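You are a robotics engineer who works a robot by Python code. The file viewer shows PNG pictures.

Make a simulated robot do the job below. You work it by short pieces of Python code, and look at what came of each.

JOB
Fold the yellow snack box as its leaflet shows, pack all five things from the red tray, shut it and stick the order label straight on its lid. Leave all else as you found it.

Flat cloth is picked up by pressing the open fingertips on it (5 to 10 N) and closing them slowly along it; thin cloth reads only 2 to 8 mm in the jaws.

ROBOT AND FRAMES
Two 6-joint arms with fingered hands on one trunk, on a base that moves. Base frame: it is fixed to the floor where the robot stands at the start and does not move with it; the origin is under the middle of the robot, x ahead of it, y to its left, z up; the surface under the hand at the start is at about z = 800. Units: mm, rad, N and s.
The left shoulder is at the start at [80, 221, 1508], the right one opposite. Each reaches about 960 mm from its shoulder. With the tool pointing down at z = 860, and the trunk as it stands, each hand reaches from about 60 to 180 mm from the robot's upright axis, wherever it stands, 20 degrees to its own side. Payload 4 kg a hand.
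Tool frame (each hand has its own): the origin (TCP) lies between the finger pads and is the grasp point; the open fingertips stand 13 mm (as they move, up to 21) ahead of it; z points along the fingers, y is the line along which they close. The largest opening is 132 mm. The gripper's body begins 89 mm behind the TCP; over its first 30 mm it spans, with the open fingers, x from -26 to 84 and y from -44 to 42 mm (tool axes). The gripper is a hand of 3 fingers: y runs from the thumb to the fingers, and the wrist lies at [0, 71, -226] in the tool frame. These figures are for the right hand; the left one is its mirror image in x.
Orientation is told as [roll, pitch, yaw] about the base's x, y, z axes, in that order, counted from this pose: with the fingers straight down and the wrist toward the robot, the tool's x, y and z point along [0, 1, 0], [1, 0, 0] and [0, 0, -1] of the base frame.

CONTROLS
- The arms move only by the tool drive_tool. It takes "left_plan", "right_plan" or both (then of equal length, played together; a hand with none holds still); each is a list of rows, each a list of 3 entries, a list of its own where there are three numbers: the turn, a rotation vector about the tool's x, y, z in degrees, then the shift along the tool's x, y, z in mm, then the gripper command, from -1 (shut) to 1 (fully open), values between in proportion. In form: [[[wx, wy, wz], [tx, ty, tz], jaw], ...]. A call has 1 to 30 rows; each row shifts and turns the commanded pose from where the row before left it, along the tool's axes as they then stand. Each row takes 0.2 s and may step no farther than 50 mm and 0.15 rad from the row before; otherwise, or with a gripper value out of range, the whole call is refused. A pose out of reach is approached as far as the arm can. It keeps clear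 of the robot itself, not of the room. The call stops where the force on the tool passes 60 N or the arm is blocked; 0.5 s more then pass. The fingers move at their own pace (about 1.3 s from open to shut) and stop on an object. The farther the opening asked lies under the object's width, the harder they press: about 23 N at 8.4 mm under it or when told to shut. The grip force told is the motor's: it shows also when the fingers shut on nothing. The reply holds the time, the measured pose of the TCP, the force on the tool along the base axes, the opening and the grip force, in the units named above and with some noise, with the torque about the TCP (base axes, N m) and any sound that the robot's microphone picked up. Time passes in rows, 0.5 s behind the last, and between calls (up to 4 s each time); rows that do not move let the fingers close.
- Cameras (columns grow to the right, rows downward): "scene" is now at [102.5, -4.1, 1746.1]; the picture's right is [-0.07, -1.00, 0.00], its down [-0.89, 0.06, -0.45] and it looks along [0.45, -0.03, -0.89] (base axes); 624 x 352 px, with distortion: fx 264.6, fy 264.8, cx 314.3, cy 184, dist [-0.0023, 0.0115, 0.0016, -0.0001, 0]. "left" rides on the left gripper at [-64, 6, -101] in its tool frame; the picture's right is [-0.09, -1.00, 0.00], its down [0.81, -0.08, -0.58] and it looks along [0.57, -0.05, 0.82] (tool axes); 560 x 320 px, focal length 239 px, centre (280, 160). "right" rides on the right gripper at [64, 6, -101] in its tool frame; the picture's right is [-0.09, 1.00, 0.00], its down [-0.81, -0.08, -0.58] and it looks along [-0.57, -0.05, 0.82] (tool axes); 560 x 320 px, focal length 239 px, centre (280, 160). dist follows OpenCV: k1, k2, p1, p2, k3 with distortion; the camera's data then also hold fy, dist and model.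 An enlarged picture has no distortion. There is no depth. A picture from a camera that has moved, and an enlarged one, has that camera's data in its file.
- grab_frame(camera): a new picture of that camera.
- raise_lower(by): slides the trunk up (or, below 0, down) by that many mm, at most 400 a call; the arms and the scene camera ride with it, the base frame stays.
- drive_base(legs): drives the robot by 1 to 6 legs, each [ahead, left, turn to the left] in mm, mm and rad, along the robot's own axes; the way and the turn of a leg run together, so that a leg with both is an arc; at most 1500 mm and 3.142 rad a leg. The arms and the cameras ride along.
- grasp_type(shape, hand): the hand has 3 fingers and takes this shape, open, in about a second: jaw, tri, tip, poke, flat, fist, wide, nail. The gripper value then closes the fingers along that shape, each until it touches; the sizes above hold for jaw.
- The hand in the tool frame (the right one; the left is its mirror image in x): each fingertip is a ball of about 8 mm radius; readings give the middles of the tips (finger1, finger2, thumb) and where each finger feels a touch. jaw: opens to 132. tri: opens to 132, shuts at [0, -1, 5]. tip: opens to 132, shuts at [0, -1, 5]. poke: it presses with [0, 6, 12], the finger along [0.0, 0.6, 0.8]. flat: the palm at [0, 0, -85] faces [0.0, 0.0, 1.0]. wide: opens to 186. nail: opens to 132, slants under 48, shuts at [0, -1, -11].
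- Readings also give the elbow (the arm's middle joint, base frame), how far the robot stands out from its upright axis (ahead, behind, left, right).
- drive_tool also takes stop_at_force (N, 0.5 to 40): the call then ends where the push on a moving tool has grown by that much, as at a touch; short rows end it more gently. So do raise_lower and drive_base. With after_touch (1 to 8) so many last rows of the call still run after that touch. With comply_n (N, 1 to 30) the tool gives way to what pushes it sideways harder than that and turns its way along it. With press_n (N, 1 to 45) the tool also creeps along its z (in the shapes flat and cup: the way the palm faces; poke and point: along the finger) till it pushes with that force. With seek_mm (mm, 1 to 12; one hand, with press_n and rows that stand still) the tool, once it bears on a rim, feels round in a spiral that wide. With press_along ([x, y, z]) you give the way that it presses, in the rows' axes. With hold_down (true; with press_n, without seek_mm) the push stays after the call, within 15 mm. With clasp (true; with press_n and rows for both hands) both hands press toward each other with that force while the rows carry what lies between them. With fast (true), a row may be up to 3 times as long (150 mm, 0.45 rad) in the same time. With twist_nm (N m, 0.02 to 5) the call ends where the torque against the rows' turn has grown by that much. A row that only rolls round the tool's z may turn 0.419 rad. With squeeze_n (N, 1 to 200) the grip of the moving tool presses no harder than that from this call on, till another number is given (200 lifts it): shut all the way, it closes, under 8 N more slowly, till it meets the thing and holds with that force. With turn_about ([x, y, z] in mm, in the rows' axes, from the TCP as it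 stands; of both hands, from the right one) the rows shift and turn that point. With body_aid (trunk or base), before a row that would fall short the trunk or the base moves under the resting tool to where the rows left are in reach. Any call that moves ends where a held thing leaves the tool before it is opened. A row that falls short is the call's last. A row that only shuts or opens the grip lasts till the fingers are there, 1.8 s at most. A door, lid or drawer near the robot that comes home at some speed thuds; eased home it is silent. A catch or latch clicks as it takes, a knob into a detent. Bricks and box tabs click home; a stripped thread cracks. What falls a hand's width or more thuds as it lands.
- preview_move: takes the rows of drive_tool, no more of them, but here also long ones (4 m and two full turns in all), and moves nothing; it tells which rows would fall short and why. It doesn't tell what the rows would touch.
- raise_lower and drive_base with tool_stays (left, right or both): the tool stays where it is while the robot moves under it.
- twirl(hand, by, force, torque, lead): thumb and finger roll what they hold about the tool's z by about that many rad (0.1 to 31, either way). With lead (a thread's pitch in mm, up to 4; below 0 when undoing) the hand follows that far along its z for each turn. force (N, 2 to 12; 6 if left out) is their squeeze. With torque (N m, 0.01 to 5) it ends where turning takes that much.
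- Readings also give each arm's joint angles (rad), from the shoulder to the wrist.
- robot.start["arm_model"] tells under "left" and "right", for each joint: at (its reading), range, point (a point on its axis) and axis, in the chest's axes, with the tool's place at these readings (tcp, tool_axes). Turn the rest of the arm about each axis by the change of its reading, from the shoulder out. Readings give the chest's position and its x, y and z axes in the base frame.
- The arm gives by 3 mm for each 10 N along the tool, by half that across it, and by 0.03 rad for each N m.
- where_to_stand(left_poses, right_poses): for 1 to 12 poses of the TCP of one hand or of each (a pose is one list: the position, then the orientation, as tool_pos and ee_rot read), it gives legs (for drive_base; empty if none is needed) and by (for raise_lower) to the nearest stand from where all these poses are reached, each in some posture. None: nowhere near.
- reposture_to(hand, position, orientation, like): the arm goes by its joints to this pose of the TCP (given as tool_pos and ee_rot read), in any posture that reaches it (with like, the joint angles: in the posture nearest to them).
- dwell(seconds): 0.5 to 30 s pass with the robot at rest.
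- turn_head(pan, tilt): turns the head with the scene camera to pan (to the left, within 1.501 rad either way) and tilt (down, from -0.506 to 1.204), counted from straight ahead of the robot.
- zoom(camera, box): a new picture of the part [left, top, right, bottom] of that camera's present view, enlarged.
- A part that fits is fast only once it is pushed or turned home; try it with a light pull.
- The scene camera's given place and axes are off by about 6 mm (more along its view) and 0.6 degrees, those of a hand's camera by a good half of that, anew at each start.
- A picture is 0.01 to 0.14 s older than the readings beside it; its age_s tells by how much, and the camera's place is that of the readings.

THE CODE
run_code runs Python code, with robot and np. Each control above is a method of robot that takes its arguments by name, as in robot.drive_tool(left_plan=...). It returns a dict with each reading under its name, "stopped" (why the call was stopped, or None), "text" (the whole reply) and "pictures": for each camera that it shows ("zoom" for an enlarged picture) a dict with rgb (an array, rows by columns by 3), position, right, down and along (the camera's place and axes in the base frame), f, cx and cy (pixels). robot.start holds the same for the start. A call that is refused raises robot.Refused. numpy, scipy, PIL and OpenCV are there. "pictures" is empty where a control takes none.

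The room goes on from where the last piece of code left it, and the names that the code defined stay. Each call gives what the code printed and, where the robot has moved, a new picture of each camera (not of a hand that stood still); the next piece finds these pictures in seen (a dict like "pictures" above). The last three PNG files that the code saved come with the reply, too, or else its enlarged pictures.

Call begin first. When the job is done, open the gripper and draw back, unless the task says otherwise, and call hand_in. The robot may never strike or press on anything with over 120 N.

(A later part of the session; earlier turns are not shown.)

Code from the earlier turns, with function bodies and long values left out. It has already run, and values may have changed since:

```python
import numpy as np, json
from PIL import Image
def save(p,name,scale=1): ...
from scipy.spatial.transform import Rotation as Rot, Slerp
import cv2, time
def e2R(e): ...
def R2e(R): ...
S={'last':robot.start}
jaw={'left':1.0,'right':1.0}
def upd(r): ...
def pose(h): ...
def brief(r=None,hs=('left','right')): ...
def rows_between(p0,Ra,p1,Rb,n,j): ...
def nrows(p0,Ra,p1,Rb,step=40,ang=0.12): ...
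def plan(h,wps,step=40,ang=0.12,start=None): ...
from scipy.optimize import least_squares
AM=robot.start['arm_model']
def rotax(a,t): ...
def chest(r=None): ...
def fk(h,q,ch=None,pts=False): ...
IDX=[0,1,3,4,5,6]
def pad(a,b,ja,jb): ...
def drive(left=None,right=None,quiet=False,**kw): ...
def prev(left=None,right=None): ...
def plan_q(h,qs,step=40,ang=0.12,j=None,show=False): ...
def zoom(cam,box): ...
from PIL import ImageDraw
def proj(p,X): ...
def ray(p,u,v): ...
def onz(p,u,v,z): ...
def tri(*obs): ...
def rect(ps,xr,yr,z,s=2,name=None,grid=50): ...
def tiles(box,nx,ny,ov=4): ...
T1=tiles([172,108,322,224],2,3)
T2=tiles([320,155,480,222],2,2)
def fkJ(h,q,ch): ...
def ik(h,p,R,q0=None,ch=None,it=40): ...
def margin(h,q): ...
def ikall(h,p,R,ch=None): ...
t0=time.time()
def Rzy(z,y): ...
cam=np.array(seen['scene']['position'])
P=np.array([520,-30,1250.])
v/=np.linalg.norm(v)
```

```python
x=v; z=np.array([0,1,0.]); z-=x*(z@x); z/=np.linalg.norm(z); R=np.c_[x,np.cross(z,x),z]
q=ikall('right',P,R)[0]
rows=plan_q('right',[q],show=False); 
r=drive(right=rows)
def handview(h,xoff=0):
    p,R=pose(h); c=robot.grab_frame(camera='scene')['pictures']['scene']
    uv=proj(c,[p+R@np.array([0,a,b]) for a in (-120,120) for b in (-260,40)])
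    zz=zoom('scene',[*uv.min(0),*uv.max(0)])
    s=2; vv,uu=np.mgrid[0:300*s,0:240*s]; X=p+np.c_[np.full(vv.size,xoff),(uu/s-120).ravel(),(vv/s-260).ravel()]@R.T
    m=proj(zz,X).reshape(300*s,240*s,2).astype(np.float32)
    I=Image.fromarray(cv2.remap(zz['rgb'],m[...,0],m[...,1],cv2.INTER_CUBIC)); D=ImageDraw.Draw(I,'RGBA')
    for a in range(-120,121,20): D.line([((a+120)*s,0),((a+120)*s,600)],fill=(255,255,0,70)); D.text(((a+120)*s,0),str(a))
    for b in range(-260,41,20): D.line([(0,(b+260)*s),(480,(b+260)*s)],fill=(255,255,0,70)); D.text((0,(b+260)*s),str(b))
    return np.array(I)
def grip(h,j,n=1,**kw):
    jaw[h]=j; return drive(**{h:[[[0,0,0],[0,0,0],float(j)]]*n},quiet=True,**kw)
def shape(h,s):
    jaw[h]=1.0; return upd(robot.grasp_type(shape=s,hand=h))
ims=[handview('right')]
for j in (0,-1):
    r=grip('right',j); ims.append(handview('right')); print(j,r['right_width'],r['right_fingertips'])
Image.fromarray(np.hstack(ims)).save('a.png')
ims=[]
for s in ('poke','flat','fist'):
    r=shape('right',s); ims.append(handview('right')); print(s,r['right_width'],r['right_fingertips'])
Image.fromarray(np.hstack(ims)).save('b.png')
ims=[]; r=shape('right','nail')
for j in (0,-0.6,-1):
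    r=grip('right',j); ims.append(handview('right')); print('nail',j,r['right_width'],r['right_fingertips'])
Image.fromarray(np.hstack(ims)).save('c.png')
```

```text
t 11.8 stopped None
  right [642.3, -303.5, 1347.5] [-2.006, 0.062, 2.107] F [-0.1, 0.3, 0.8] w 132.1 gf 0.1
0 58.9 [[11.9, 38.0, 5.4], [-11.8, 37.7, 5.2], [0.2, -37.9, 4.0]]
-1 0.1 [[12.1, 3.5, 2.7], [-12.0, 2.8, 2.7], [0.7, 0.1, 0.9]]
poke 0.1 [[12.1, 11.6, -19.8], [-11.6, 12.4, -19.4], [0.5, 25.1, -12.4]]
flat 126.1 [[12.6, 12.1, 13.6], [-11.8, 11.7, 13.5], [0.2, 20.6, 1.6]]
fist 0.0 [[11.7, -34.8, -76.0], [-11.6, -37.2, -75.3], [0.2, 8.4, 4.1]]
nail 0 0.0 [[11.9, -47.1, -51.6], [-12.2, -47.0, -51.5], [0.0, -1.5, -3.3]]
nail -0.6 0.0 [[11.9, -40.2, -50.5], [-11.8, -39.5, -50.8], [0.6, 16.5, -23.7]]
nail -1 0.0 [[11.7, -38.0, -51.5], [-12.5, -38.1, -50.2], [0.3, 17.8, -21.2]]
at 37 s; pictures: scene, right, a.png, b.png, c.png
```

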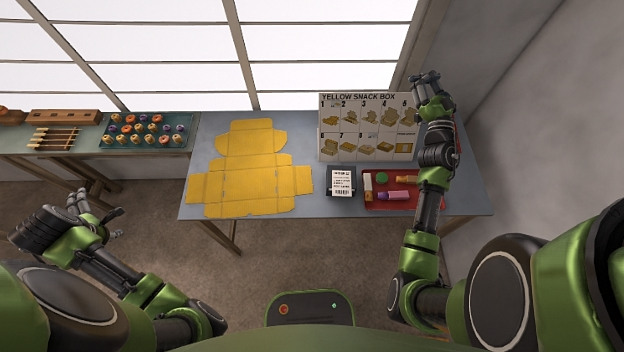

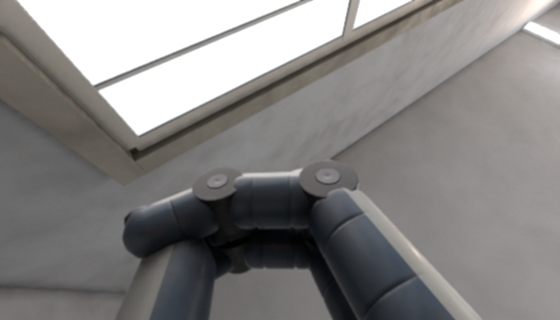

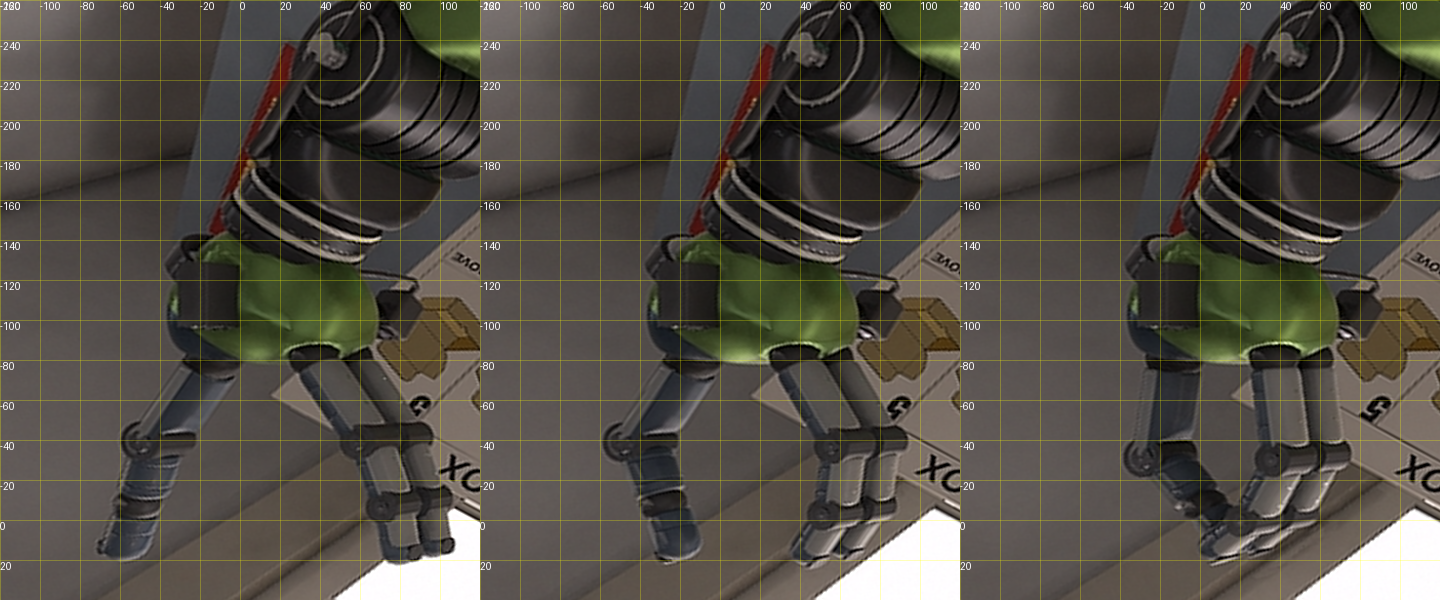

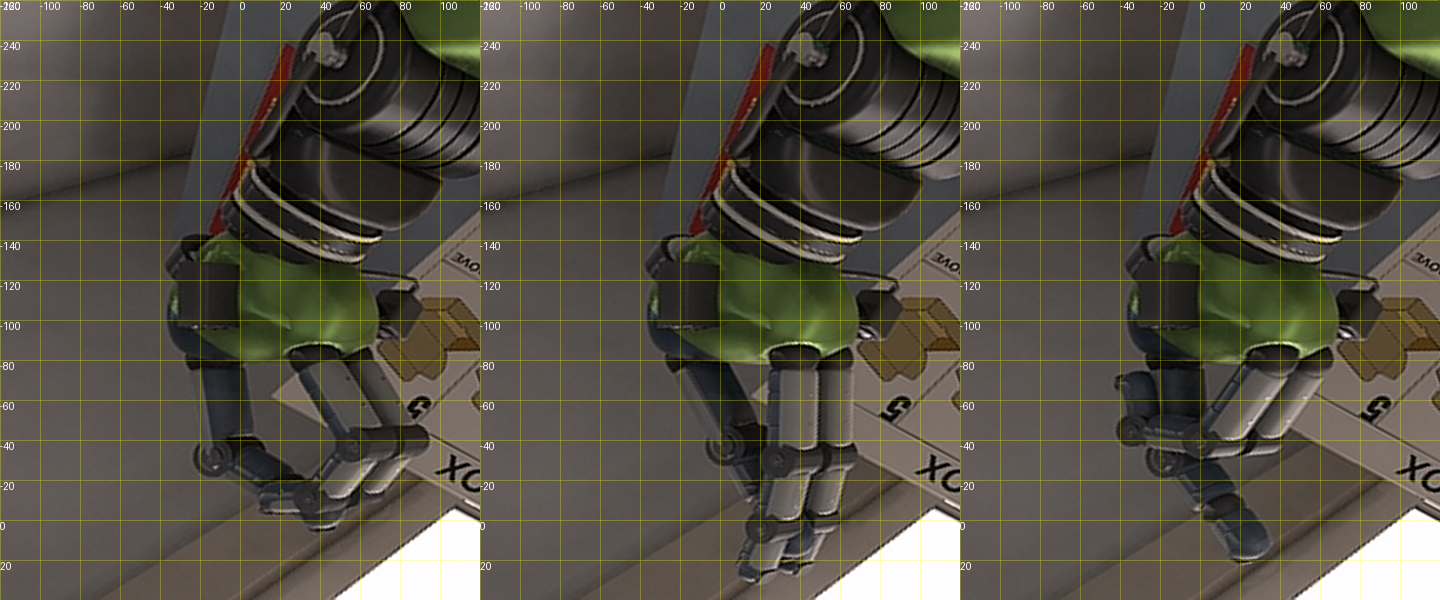

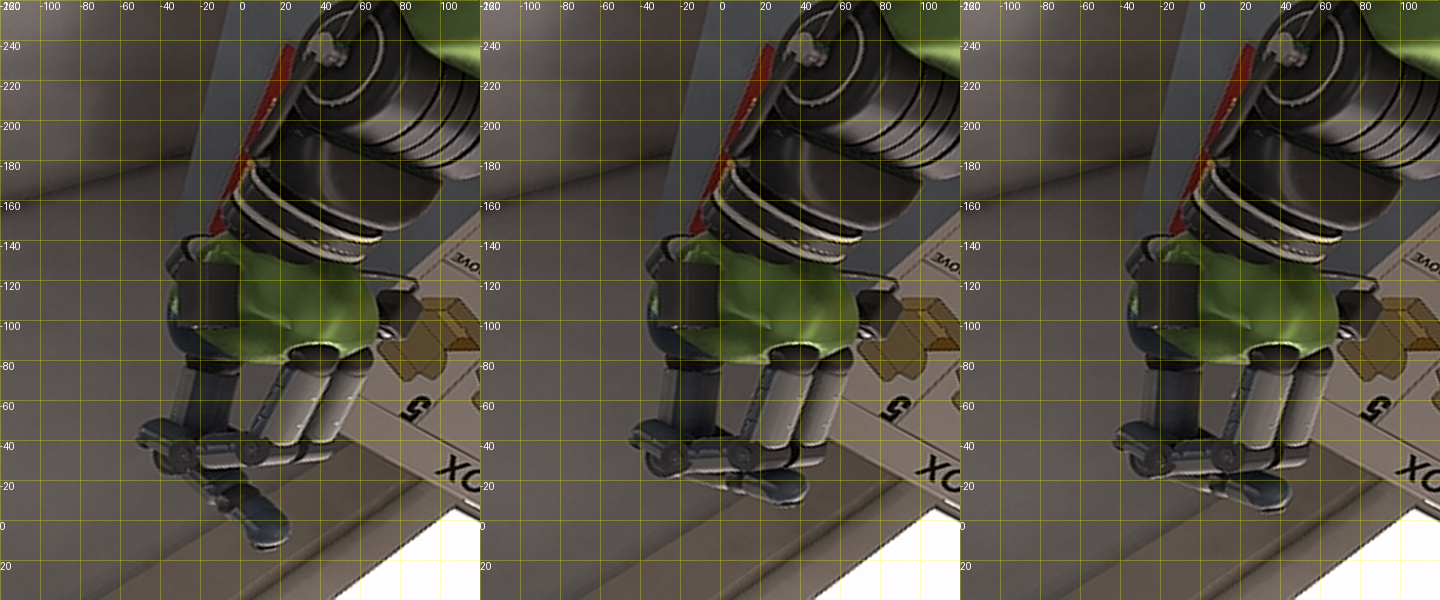

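```python
print(S['last']['right_joint angles'],len(rows))
r=grip('right',1); print(r['right_width'],r['right_fingertips'])
r=shape('right','jaw'); print(r['right_width'],r['right_fingertips'])
r=grip('right',1); print(r['right_width'],r['right_fingertips'])
print(r['text'])
```

```text
[0.356, -0.003, 0.0, 1.845, -0.972, 0.185, -0.305] 32
132.1 [[12.4, 74.5, 5.4], [-11.9, 73.0, 5.9], [-0.3, -75.7, 4.1]]
131.3 [[12.4, 74.5, 5.4], [-11.6, 74.0, 4.1], [-0.3, -75.7, 4.1]]
131.3 [[12.4, 74.5, 5.4], [-11.6, 74.0, 4.1], [-0.3, -75.7, 4.1]]
time_s: 41.7
left_tool_pos: [396.2, 560.9, 1111.0]
left_ee_rot: [0.002, -0.899, 0.6]
left_force: [-0.4, 0.1, -0.2]
left_mean force: [-0.3, 0.05, 0.16]
left_wrist_torque: [0.01, 0.02, 0.01]
left_width: 131.8
left_finger_force: 0.0
left_shape: jaw
left_fingertips: [[-12.4, 73.6, 5.5], [11.7, 73.5, 4.9], [-0.3, -75.3, 4.2]]
left_joint angles: [0.913, -0.075, 0.0, 2.101, 0.065, -1.833, -0.29]
left_elbow: [87.1, 229.9, 1192.6]
right_tool_pos: [642.4, -303.7, 1347.1]
right_ee_rot: [-2.006, 0.062, 2.107]
right_force: [-0.7, 0.1, 0.0]
right_mean force: [0.51, 0.33, -0.04]
right_wrist_torque: [0.03, -0.03, 0.0]
right_width: 131.3
right_finger_force: 0.1
right_shape: jaw
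right_fingertips: [[12.4, 74.5, 5.4], [-11.6, 74.0, 4.1], [-0.3, -75.7, 4.1]]
right_joint angles: [0.356, -0.003, 0.0, 1.845, -0.972, 0.185, -0.305]
right_elbow: [112.1, -230.2, 1192.4]
right joints allow a turn about the tool's z of: [0.0, 0.0]
trunk travel left (down, up): [-821.0, 19.0]
robot x, y, heading: [-2.7, 0.4, -0.0]
stands out: [699.0, 290.0, 611.0, 418.0]
chest position: [2.1, 0.1, 1568.4]
chest axes: [[1.0, 0.0, -0.0015], [0.0, 1.0, -0.0002], [0.0015, 0.0002, 1.0]]
head pan, tilt: [-0.065, 1.098]
at 42 s; pictures: scene, right
```

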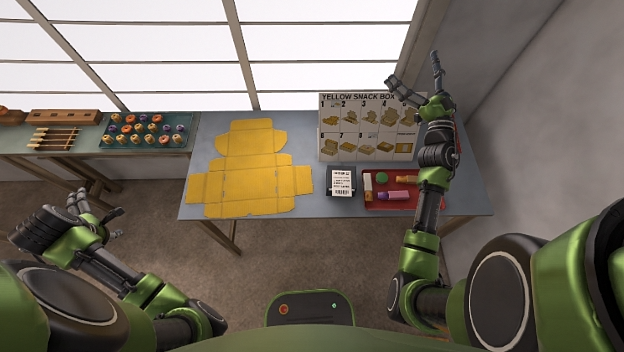

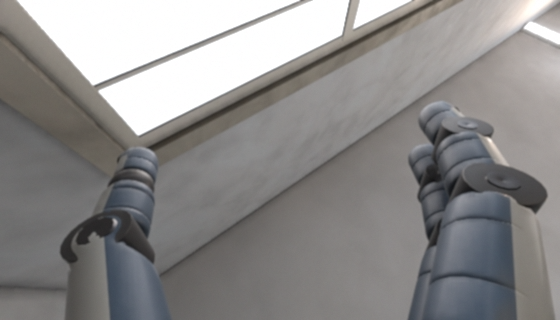

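```python
def repost(h,p,R,like=None):
    if np.ndim(R)==2: R=R2e(R)
    kw={} if like is None else {'like':[float(x) for x in like]}
    r=upd(robot.reposture_to(hand=h,position=[float(x) for x in p],orientation=[float(x) for x in R],**kw)); brief(r,[h]); return r
def shape(h,s):
    if jaw[h]<1: grip(h,1)
    jaw[h]=1.0; return upd(robot.grasp_type(shape=s,hand=h))
r=repost('right',P,R,q); print(r['right_joint angles'])
ims=[]
for j in (0,-0.6,-1):
    r=grip('right',j); ims.append(handview('right')); print(j,r['right_width'],r['right_fingertips'])
Image.fromarray(np.hstack(ims)).save('a.png')
ims=[]; r=shape('right','nail')
for j in (0,-0.6,-1):
    r=grip('right',j); ims.append(handview('right')); print('nail',j,r['right_width'],r['right_fingertips'])
Image.fromarray(np.hstack(ims)).save('b.png')
ims=[]
for s in ('poke','flat','wide'):
    r=shape('right','jaw'); r=shape('right',s); ims.append(handview('right')); print(s,r['right_width'],r['right_fingertips'])
Image.fromarray(np.hstack(ims)).save('c.png')
r=shape('right','jaw')
```

```text
t 43.7 stopped None
  right [520.2, -28.9, 1250.7] [-1.532, 0.648, 3.143] F [-0.6, -0.1, 0.3] w 131.3 gf 0.1
[0.091, -0.009, 0.0, 1.756, -1.241, 1.03, -0.562]
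0 65.0 [[11.7, 41.1, 4.5], [-11.5, 40.5, 4.5], [1.2, -41.4, 4.2]]
-0.6 26.3 [[12.1, 21.5, 5.2], [-11.1, 20.7, 4.5], [-0.1, -20.6, 4.1]]
-1 0.0 [[11.1, 2.6, 3.4], [-11.8, 1.9, 2.9], [0.6, -2.2, 1.4]]
nail 0 66.7 [[12.3, 40.0, 2.0], [-11.3, 40.2, 2.1], [-0.5, -40.9, 0.9]]
nail -0.6 25.8 [[11.8, 20.9, -10.9], [-12.1, 20.8, -11.4], [-0.1, -20.4, -11.9]]
nail -1 0.0 [[11.9, 2.7, -12.2], [-12.4, 2.9, -12.8], [0.1, -0.3, -16.4]]
poke 0.0 [[12.5, 13.5, -20.0], [-12.0, 14.3, -18.9], [0.5, 25.5, -10.9]]
flat 0.0 [[12.1, 24.4, 15.8], [-12.6, 24.3, 16.3], [0.4, 21.2, 2.3]]
wide 185.1 [[12.3, 101.4, -11.6], [-11.7, 100.4, -11.8], [0.0, -102.8, -13.7]]
at 65 s; pictures: scene, right, a.png, b.png, c.png
```

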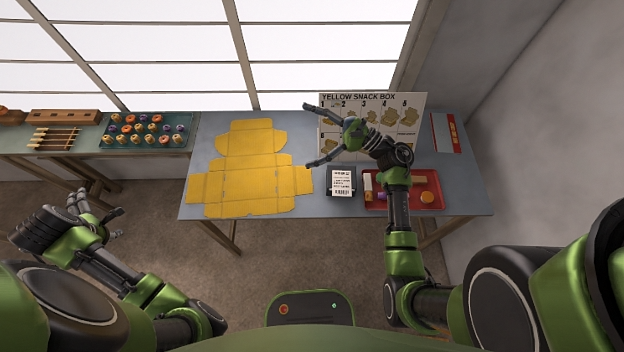

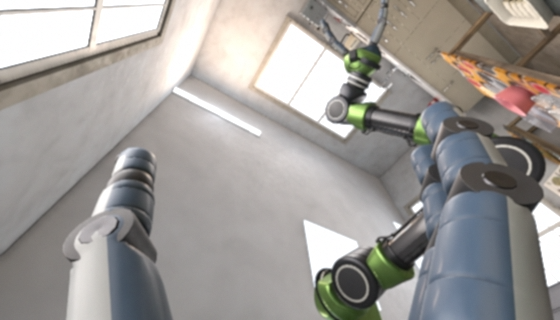

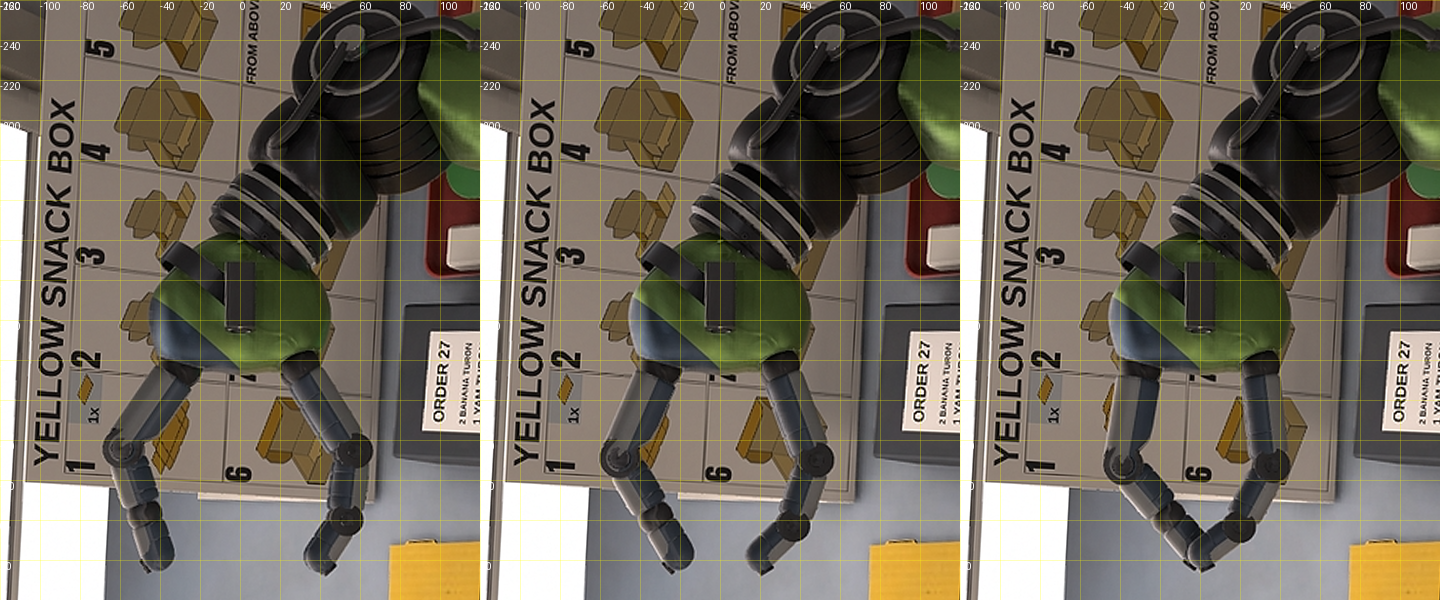

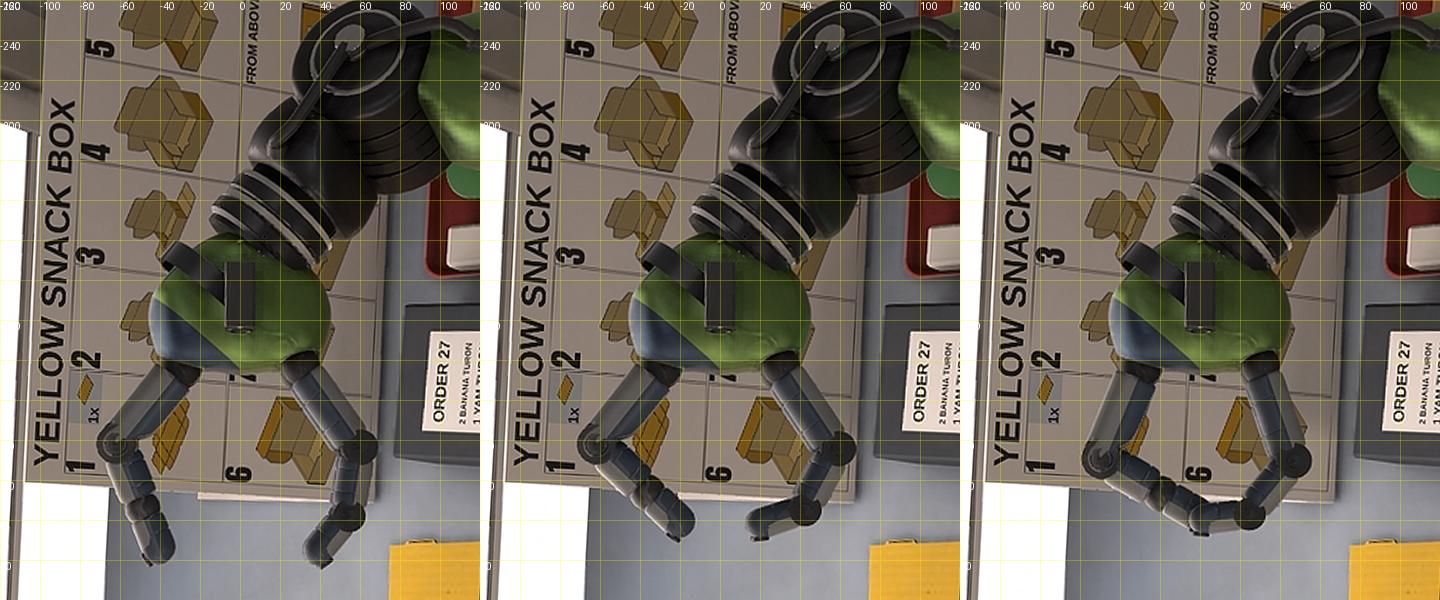

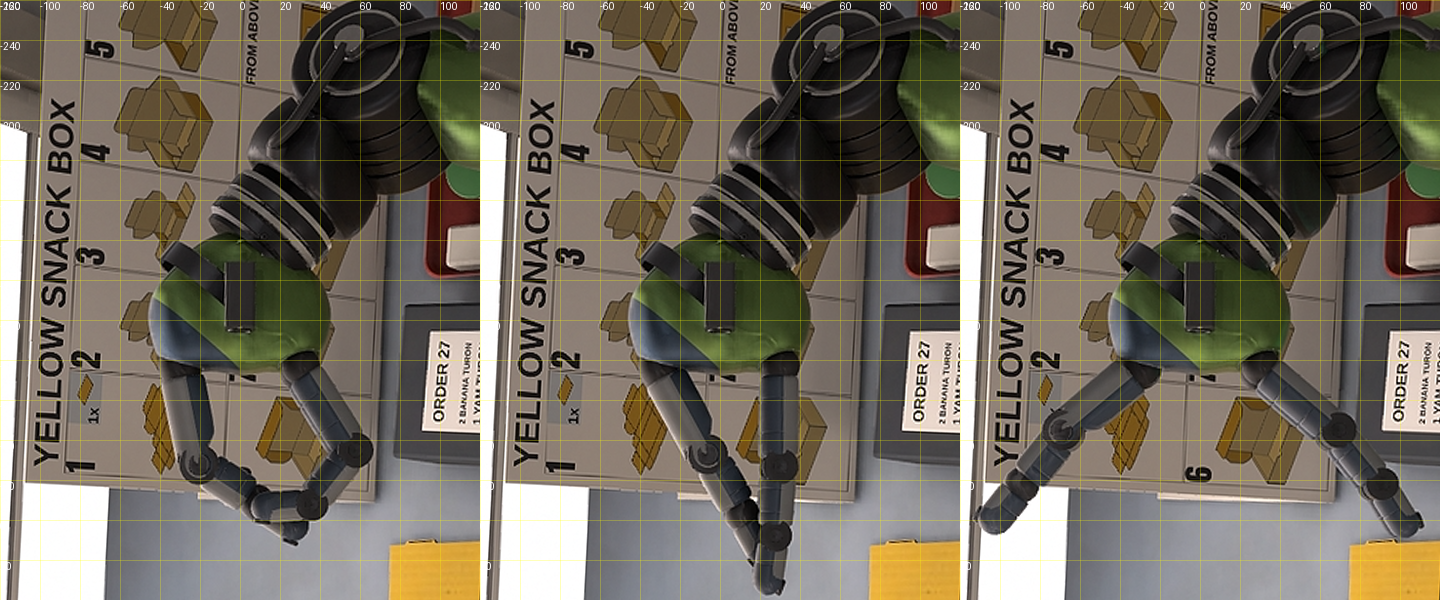

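```python
def zoom_at(X,half,cam='scene'):
    c=robot.grab_frame(camera=cam)['pictures'][cam]; uv=proj(c,X)[0]; h,w=c['rgb'].shape[:2]
    hw=half; hh=half*h/w
    return zoom(cam,[max(0,uv[0]-hw),max(0,uv[1]-hh),min(w,uv[0]+hw),min(h,uv[1]+hh)])
r=grip('right',-0.5)
p,R=pose('right'); zz=zoom_at(p+R@np.array([0,0,5]),30); 
I=Image.fromarray(zz['rgb']).resize((1248,700),Image.LANCZOS); D=ImageDraw.Draw(I)
for t in r['right_fingertips']:
    u,v_=proj(zz,p+R@np.array(t))[0]*2; D.ellipse([u-3,v_-3,u+3,v_+3],fill='red')
I.save('a.png')
z2=zoom('right',[180,80,400,240]); save(z2,'b.png',2)
```

```text
at 67 s; pictures: scene, right, a.png, b.png
```

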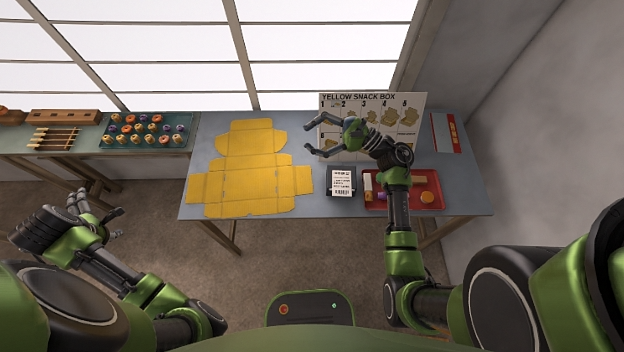

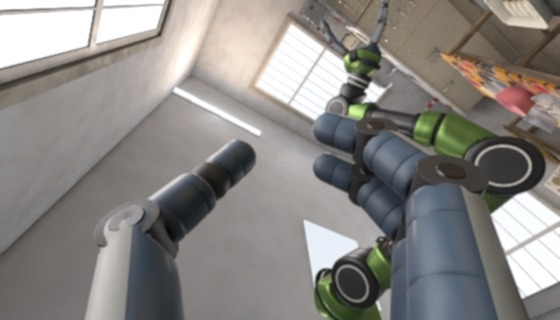

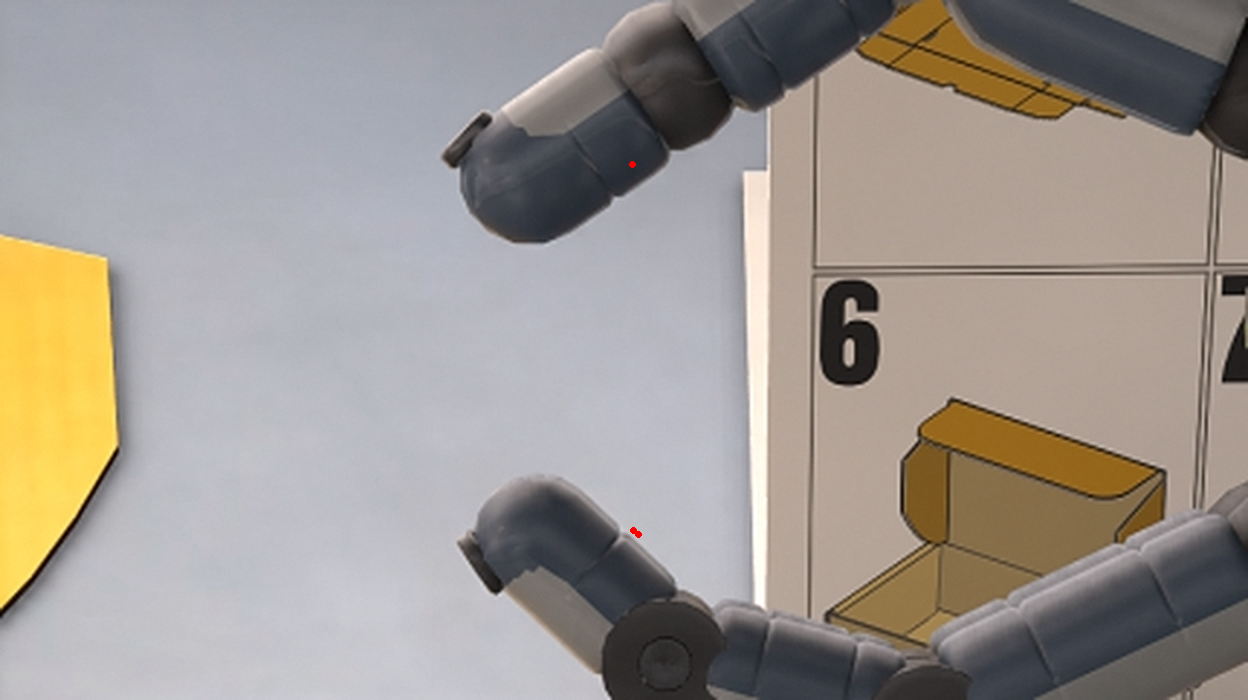

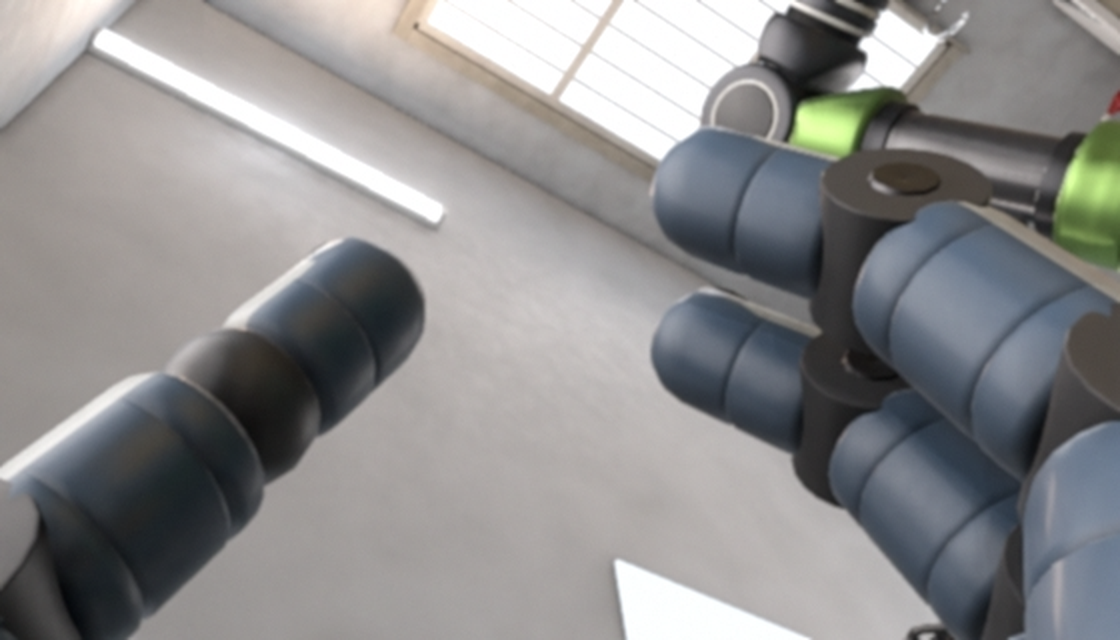

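```python
r=grip('right',1)
def showik(h,p,R):
    s=ikall(h,p,R); print(h,np.round(p),[(np.round(q,2).tolist(),round(float(margin(h,q)),2)) for q in s]); return s
s=showik('right',[400,-200,1000],[0,0,-2.0]); s2=showik('left',[400,200,1000],[0,0,2.0])
r=repost('right',[400,-200,1000],[0,0,-2.0],s[0]); print(r['right_joint angles'])
r=repost('left',[400,240,1000],[0,0,2.0],s2[0]); print(r['left_joint angles'], r['stands out'])
```

```text
right [ 400 -200 1000] [([0.15, -0.22, 0.0, 1.99, 0.67, -1.55, 1.91], 0.46)]
left [ 400  200 1000] [([0.15, -0.22, 0.0, 1.99, 0.66, -1.55, 1.92], 0.46)]
t 72.5 stopped None
  right [399.5, -199.0, 998.6] [-0.005, -0.002, -1.998] F [0.6, 1.0, -0.4] w 131.5 gf 0.1
[0.148, -0.232, 0.0, 2.007, 0.665, -1.555, 1.915]
t 75.3 stopped None
  left [399.9, 240.1, 999.9] [0.001, -0.003, 2.0] F [-0.1, -0.5, -0.4] w 131.8 gf 0.0
[0.281, -0.211, 0.0, 1.988, 0.689, -1.634, 1.815] [483.0, 290.0, 366.0, 324.0]
at 75 s; pictures: scene, right, left
```

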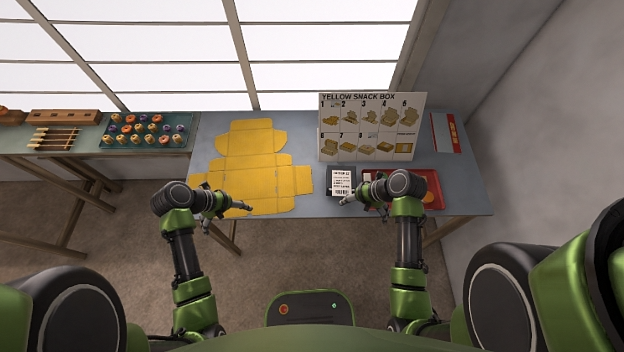

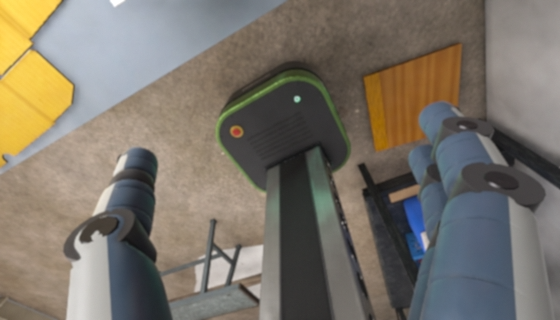

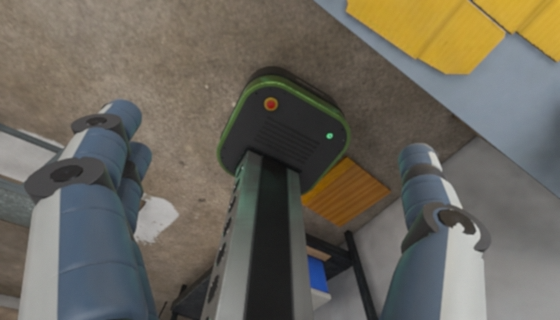

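```python
r=upd(robot.drive_base(legs=[[0,225,0],[170,0,0]])); brief(r); print(r['robot x, y, heading'])
r=upd(robot.turn_head(pan=0,tilt=1.15)); print(r['head pan, tilt'])
```

```text
t 78.8 stopped None
  left [572.7, 464.6, 999.9] [0.001, -0.003, 1.999] F [0.2, 0.4, -0.3] w 131.8 gf 0.2
  right [574.3, 23.3, 999.5] [-0.005, -0.004, -1.998] F [0.2, -0.5, -0.2] w 131.5 gf 0.0
[169.1, 228.5, 0.005]
[0.0, 1.15]
at 80 s; pictures: scene, right, left
```

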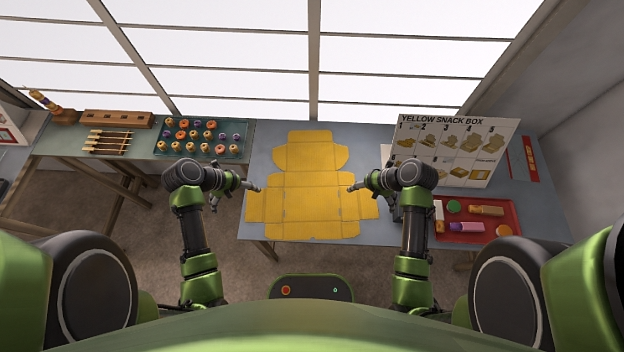

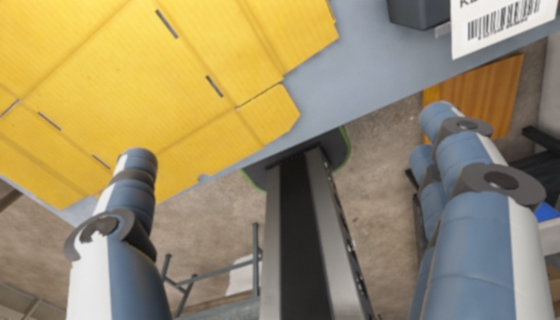

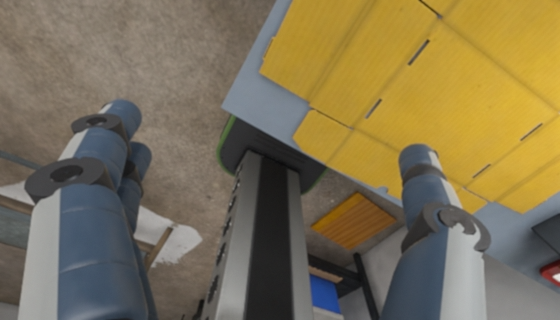

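```python
def rows_poses(h,rows,start=None):
    p,R=start or pose(h); out=[]
    for w,t,j in rows:
        p=p+R@np.array(t); R=R@Rot.from_rotvec(np.radians(w)).as_matrix(); out.append((p,R))
    return out
def check(h,rows,verbose=False):
    q=np.array(S['last'][h+'_joint angles'],float); worst=0; mm=9; sing=9; jump=0
    p0,R0_=pose(h); dp=p0-fk(h,q)[0]
    for i,(p,R) in enumerate(rows_poses(h,rows)):
        q1,e=ik(h,p-dp,R,q); jump=max(jump,np.abs(q1-q).max()); q=q1; worst=max(worst,e); mm=min(mm,margin(h,q)); sing=min(sing,abs(q[5]))
        if verbose: print(i,np.round(p),np.round(q,2),round(e,1))
    return dict(err=round(float(worst),1),margin=round(float(mm),2),sing=round(float(sing),2),jump=round(float(jump),2),q=np.round(q,2).tolist())
def go(left=None,right=None,step=40,ang=0.12,quiet=False,force=False,**kw):
    rows={}
    j0=dict(jaw)
    for h,w in (('left',left),('right',right)):
        if w:
            rows[h]=plan(h,w,step,ang); c=check(h,rows[h])
            if not force and (c['err']>1 or c['sing']<0.25 or c['jump']>0.6):
                jaw.update(j0); raise RuntimeError('path bad %s %s'%(h,c))
    exp={h:rows_poses(h,rows[h])[-1] for h in rows}
    r=drive(quiet=quiet,**rows,**kw)
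    if not r['stopped'] and 'press_n' not in kw:
        for h in rows:
            d=np.linalg.norm(pose(h)[0]-exp[h][0])
            if d>6: print('!! off by',h,d)
    return r
def slots_in(p,pred,win=25):
    g=np.asarray(p['rgb']).astype(float); yel=(g[...,0]-g[...,2])/(g[...,0]+g[...,2]+1)
    out=[]
    for X in pred:
        d=np.linalg.norm(X-p['position']); u,v=proj(p,X)[0]; w=int(win*p['f']/d)+3
        u0,v0=int(u)-w,int(v)-w
        if u0<0 or v0<0 or u0+2*w>=g.shape[1] or v0+2*w>=g.shape[0]: out.append(None); continue
        sub=yel[v0:v0+2*w,u0:u0+2*w]; med=np.median(sub); m=(sub<med*0.6).astype(np.uint8)
        n,lab,st,cen=cv2.connectedComponentsWithStats(m); best=None
        for k in range(1,n):
            a=st[k,4]*(d/p['f'])**2
            if 40<a<260 and st[k,0]>0 and st[k,1]>0 and st[k,0]+st[k,2]<2*w and st[k,1]+st[k,3]<2*w:
                if best is None or st[k,4]>st[best,4]: best=k
        out.append(None if best is None or med<0.25 else cen[best]+[u0+0.5,v0+0.5])
    return out
SL=np.array([[666,346,801],[588,344,801],[672,127,801],[593,125,801.]])
sc=zoom_at([630,235,800],60); o=slots_in(sc,SL,35); print([None if x is None else np.round(onz(sc,*x,801),1) for x in o])
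SL=np.array([onz(sc,*x,801) for x in o])
OBS=[('scene',sc,o)]
def snap(h):
    c=robot.grab_frame(camera=h)['pictures'][h]
    for i,X in enumerate(SL):
        u,v=proj(c,X)[0]
        if (X-c['position'])@c['along']>0 and 40<u<520 and 30<v<290:
            zz=zoom(h,[max(0,u-70),max(0,v-45),min(560,u+70),min(320,v+45)]); o=[None]*4; o[i]=slots_in(zz,[X],28)[0]
            if o[i] is not None: OBS.append((h,zz,o)); print(h,i,np.round(onz(zz,*o[i],801),1))
snap('left'); snap('right')
```

```text
[array([662.7, 344.6, 801. ]), array([584.5, 342.3, 801. ]), array([667.8, 126.7, 801. ]), array([590.1, 124.6, 801. ])]
left 1 [577.9 326.6 801. ]
left 3 [583.6 105.8 801. ]
at 80 s; pictures: 120_zoom.png, 121_zoom.png, 122_zoom.png
```

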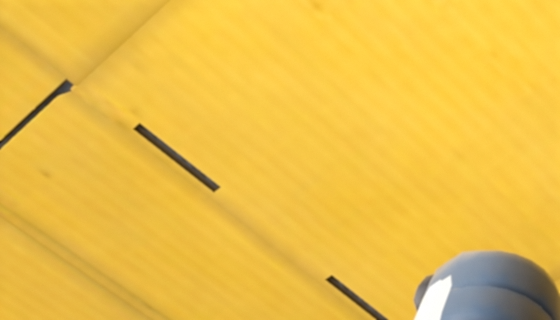

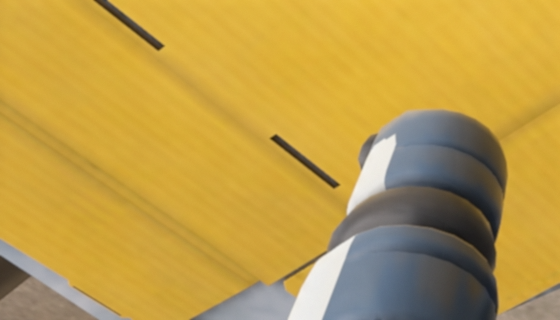

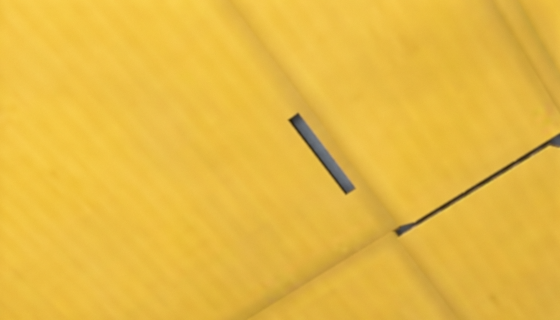

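```python
SL=SL+[-6,-17,0]
OBS=OBS[:1]
snap('left'); snap('right')
for P_,e_ in (([590,130,950],[0,0,-1.3]),([600,190,930],[0,0,-2.7]),([640,200,900],[0,-0.4,-0.3]),([560,180,900],[0,-0.3,1.0])):
    try:
        go(right=[(P_,e_)],quiet=True); robot.dwell(seconds=0.5); print('pose',P_); snap('right')
    except RuntimeError as ex: print(ex)
go(right=[([600,150,930],[0,-0.4,-0.3]),([574,23,1000],[0,0,-2.0])])
Image.new('RGB',(8,8)).save('a.png')
```

```text
left 0 [656.9 329.1 801. ]
left 1 [578.1 326.7 801. ]
left 3 [584.2 105.9 801. ]
right 0 [658.  334.7 801. ]
right 1 [578.8 333.  801. ]
right 3 [584.4 109.9 801. ]
pose [590, 130, 950]
right 1 [579.4 328.  801. ]
right 3 [584.8 104.8 801. ]
path bad right {'err': 68.7, 'margin': 0.0, 'sing': 0.89, 'jump': 0.18, 'q': [-0.5, -0.15, 0.0, 1.73, -0.05, -0.89, 3.0]}
pose [640, 200, 900]
right 2 [665.3 102.2 801. ]
right 3 [584.8 100.  801. ]
pose [560, 180, 900]
right 0 [663.7 327.6 801. ]
right 2 [669.8 105.1 801. ]
right 3 [589.5 103.4 801. ]
t 94.0 stopped None
  right [573.5, 23.8, 1000.3] [0.003, 0.002, -2.003] F [-0.1, -0.6, 0.1] w 131.5 gf 0.0
at 94 s; pictures: scene, a.png
```

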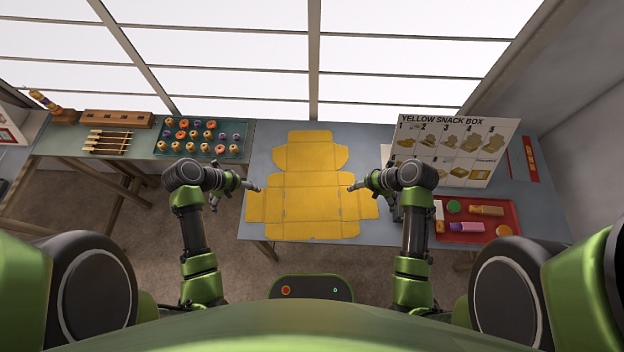

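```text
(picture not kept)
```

```python
for P_,e_ in (([590,320,950],[0,0,1.3]),([620,280,930],[0,0,2.3]),([640,250,900],[0,-0.4,0.3]),([560,270,900],[0,-0.3,-1.0]),([600,270,900],[0,-0.3,-0.4])):
    try:
        go(left=[(P_,e_)],quiet=True); robot.dwell(seconds=0.5); print('pose',P_); snap('left')
    except RuntimeError as ex: print(ex)
go(left=[([600,300,930],[0,-0.4,0.3]),([573,464,1000],[0,0,2.0])])
def tipw(h,i):
    p,R=pose(h); return p+R@np.array(S['last'][h+'_fingertips'][i])
TH=[]
ims=[]
for h in ('left','right'):
    X=tipw(h,2); zz=zoom_at(X,26); TH.append((X,zz)); I=Image.fromarray(zz['rgb']); D=ImageDraw.Draw(I); u,v=proj(zz,X)[0]; D.ellipse([u-2,v-2,u+2,v+2],fill='red'); ims.append(np.array(I)); print(zz['f'])
Image.fromarray(np.hstack(ims)).save('a.png')
```

```text
pose [590, 320, 950]
left 1 [580.3 330.8 801. ]
left 3 [586.1 110.8 801. ]
pose [620, 280, 930]
left 1 [578.2 325.3 801. ]
left 3 [584.3 103.5 801. ]
pose [640, 250, 900]
left 0 [661.7 335.  801. ]
left 1 [581.7 332.4 801. ]
pose [560, 270, 900]
left 0 [665.  330.5 801. ]
left 1 [585.2 327.9 801. ]
left 2 [671.6 108.6 801. ]
pose [600, 270, 900]
left 0 [664.  332.4 801. ]
left 1 [584.6 329.8 801. ]
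t 114.2 stopped None
  left [573.0, 464.7, 998.2] [0.003, 0.0, 1.999] F [0.4, 0.4, 1.1] w 131.8 gf 0.0
3159.6
3168.7
at 114 s; pictures: scene, a.png
```

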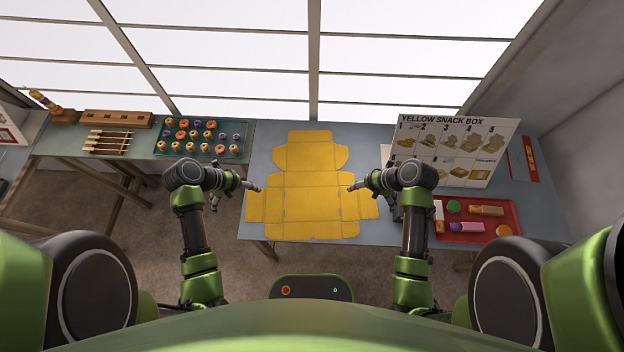

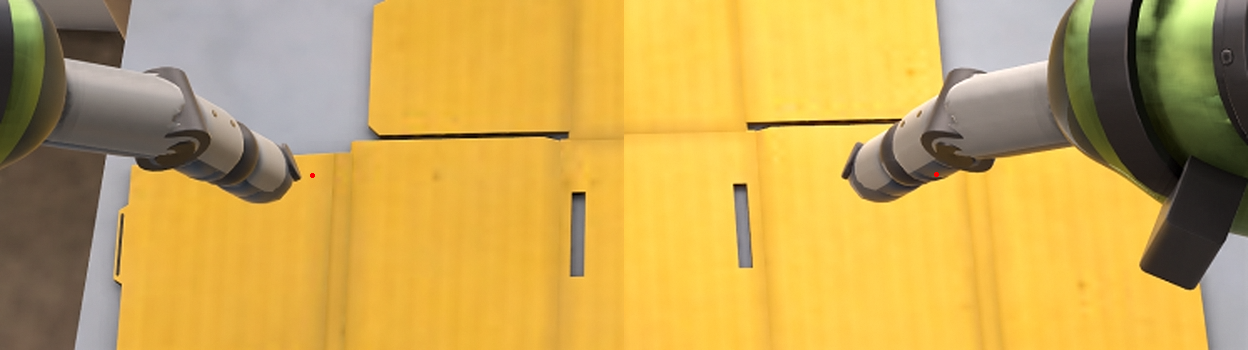

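```python
THO=[(TH[0][0],TH[0][1],(264,174)),(TH[1][0],TH[1][1],(255,172))]
def line(h,d,n,j=None):
    p,R=pose(h); j=jaw[h] if j is None else j; jaw[h]=j
    return [[[0,0,0],(R.T@np.array(d,float)/n).tolist(),float(j)] for _ in range(n)]
def touch(h,d,f=3,step=3,**kw):
    n=int(np.ceil(np.linalg.norm(d)/step)); return drive(**{h:line(h,d,n)},stop_at_force=f,**kw)
go(right=[([620,200,860],[0,0,-1.8],1)])
r=touch('right',[0,0,-60],2.5,2.5); print(r['text'][:100]); print([np.round(tipw('right',i),1) for i in range(3)])
r=upd(robot.dwell(seconds=1)); print(r['right_mean force'],r['right_tool_pos'],[l for l in r['text'].split('\n') if 'touch' in l or 'feel' in l])
```

```text
t 116.1 stopped None
  right [619.9, 197.3, 861.9] [-0.001, 0.0, -1.801] F [-0.5, -0.2, 0.6] w 131.5 gf 0.1
t 120.7 stopped stopped in row 20 (right hand): the force on the tool changed by as much as was asked; the commanded pose now lies on the row's line, as far along as the tool got
  right [621.2, 199.4, 815.2] [-0.002, -0.001, -1.801] F [-0.4, 1.2, 2.2] w 131.9 gf 0.1
time_s: 120.7
left_tool_pos: [572.0, 464.6, 998.7]
left_ee_rot: [0.003, 0.0, 1.999]
left_force: [0.3
[array([616.3, 124.3, 809.8]), array([592.2, 129.9, 810.2]), array([638.6, 272.3, 811.4])]
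[0.13, 0.14, 1.17] [621.0, 199.2, 815.0] ['right_touch: [-, [-12.0, 74.5, 13.0], -]']
at 122 s; pictures: scene, right
```

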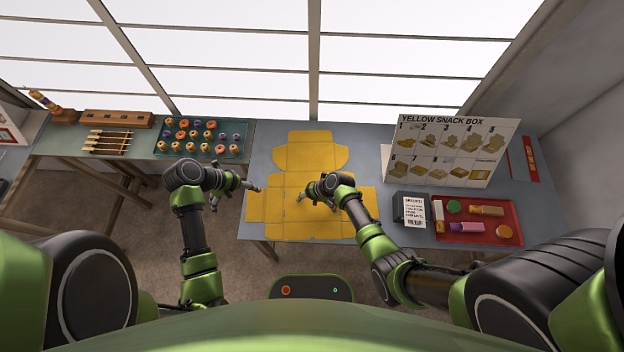

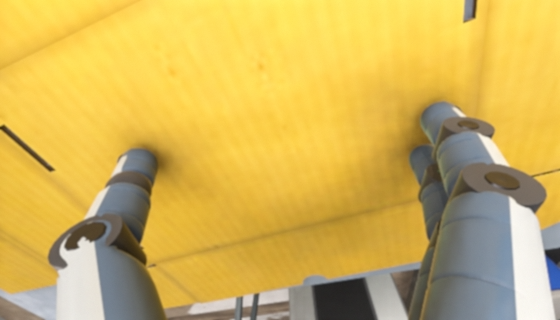

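```python
snap('right')
def corr(p,d):
    A=np.c_[p['right'],p['down'],p['along']]; A2=A@Rot.from_rotvec(d[3:]).as_matrix()
    q=dict(p); q['position']=np.array(p['position'])+A@d[:3]; q['right'],q['down'],q['along']=A2.T; return q
CI={'scene':0,'left':1,'right':2}
old=[]
for t in T1:
    o=slots_in(t,np.array([[666,346,801],[588,344,801],[672,127,801],[593,125,801.]]),28)
    if any(x is not None for x in o): old.append(('scene',t,o))
def res(x,pr=False):
    X=np.c_[x[:8].reshape(4,2),np.full(4,801.2)]; D=x[8:].reshape(3,6); out=[]
    for c,p,o in OBS+old:
        q=corr(p,D[CI[c]])
        for i,uv in enumerate(o):
            if uv is not None:
                e=(proj(q,X[i])[0]-uv)/q['f']*np.linalg.norm(X[i]-q['position']); out+=list(e)
                if pr: print(c,i,np.round(e,1),end='; ')
    for Xt,p,uv in THO:
        q=corr(p,D[0]); e=(proj(q,Xt)[0]-uv)/q['f']*np.linalg.norm(Xt-q['position']); out+=list(e)
        if pr: print('thumb',np.round(e,1))
    out+=list(D[0,:3]/6)+list(D[0,3:]/0.01)+list(D[1:,:3].ravel()/3.5)+list(D[1:,3:].ravel()/0.006)
    return np.array(out)
s=least_squares(res,np.r_[SL[:,:2].ravel(),np.zeros(18)],x_scale=np.r_[np.ones(8),np.tile([1,1,1,.002,.002,.002],3)])
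_=res(s.x,True); SL=np.c_[s.x[:8].reshape(4,2),np.full(4,801.2)]; CAL=s.x[8:].reshape(3,6); print(np.round(SL,1)); print(np.round(CAL,4))
_zoom=zoom
def zoom(cam,box): return corr(robot.zoom(camera=cam,box=[float(x) for x in box])['pictures']['zoom'],CAL[CI[cam]])
def frame(cam): return corr(robot.grab_frame(camera=cam)['pictures'][cam],CAL[CI[cam]])
def zoom_at(X,half,cam='scene'):
    c=frame(cam); uv=proj(c,X)[0]; h,w=c['rgb'].shape[:2]; hw=half; hh=half*h/w
    uv=np.clip(uv,[hw,hh],[w-hw,h-hh])
    return zoom(cam,[uv[0]-hw,uv[1]-hh,uv[0]+hw,uv[1]+hh])
I=rect([corr(t,CAL[0]) for t in T1],[430,1030],[-80,520],801.5,2,'a.png')
```

```text
scene 0 [-0.5 -0.3]; scene 1 [-0.8 -0.4]; scene 2 [ 0.3 -0.1]; scene 3 [ 0.3 -0.1]; left 0 [-0.3  0.4]; left 1 [ 0.1 -0.3]; left 3 [-0.  -0.4]; right 0 [ 0.  -0.3]; right 1 [-0.1 -0.1]; right 3 [ 0.5 -0.3]; right 1 [-0.3  0.7]; right 3 [-0.9  0.4]; right 2 [-1.1 -0.9]; right 3 [-0.6 -1.3]; right 0 [0.9 0.3]; right 2 [0.6 0.3]; right 3 [1.  0.7]; left 1 [1.2 0.9]; left 3 [1.1 0.5]; left 1 [-0.5 -0.3]; left 3 [-0.9 -0.2]; left 0 [ 1.1 -0.7]; left 1 [ 0.3 -1. ]; left 0 [-0.5  0.1]; left 1 [-0.8  0.6]; left 2 [-0.4  0.2]; left 0 [-0.  -0.2]; left 1 [-0.4  0. ]; scene 0 [-0.4  0.1]; scene 1 [-0.1  0.2]; scene 2 [0.7 0.6]; scene 3 [0.7 0.3]; thumb [-0.2 -0.5]
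thumb [0.2 0.1]
[[660.7 328.5 801.2]
 [582.5 326.9 801.2]
 [665.8 108.7 801.2]
 [587.6 106.8 801.2]]
[[ 3.5355e+00 -4.1089e+00 -6.6312e+00 -5.4000e-03  1.2400e-02 -1.3000e-03]
 [ 1.5565e+00 -1.1440e+00 -8.7500e-01  8.2000e-03  1.1000e-03  5.8000e-03]
 [-6.8840e-01 -2.1511e+00  1.1115e+00  6.4000e-03  1.2000e-03  1.9000e-03]]
at 122 s; pictures: a.png
```

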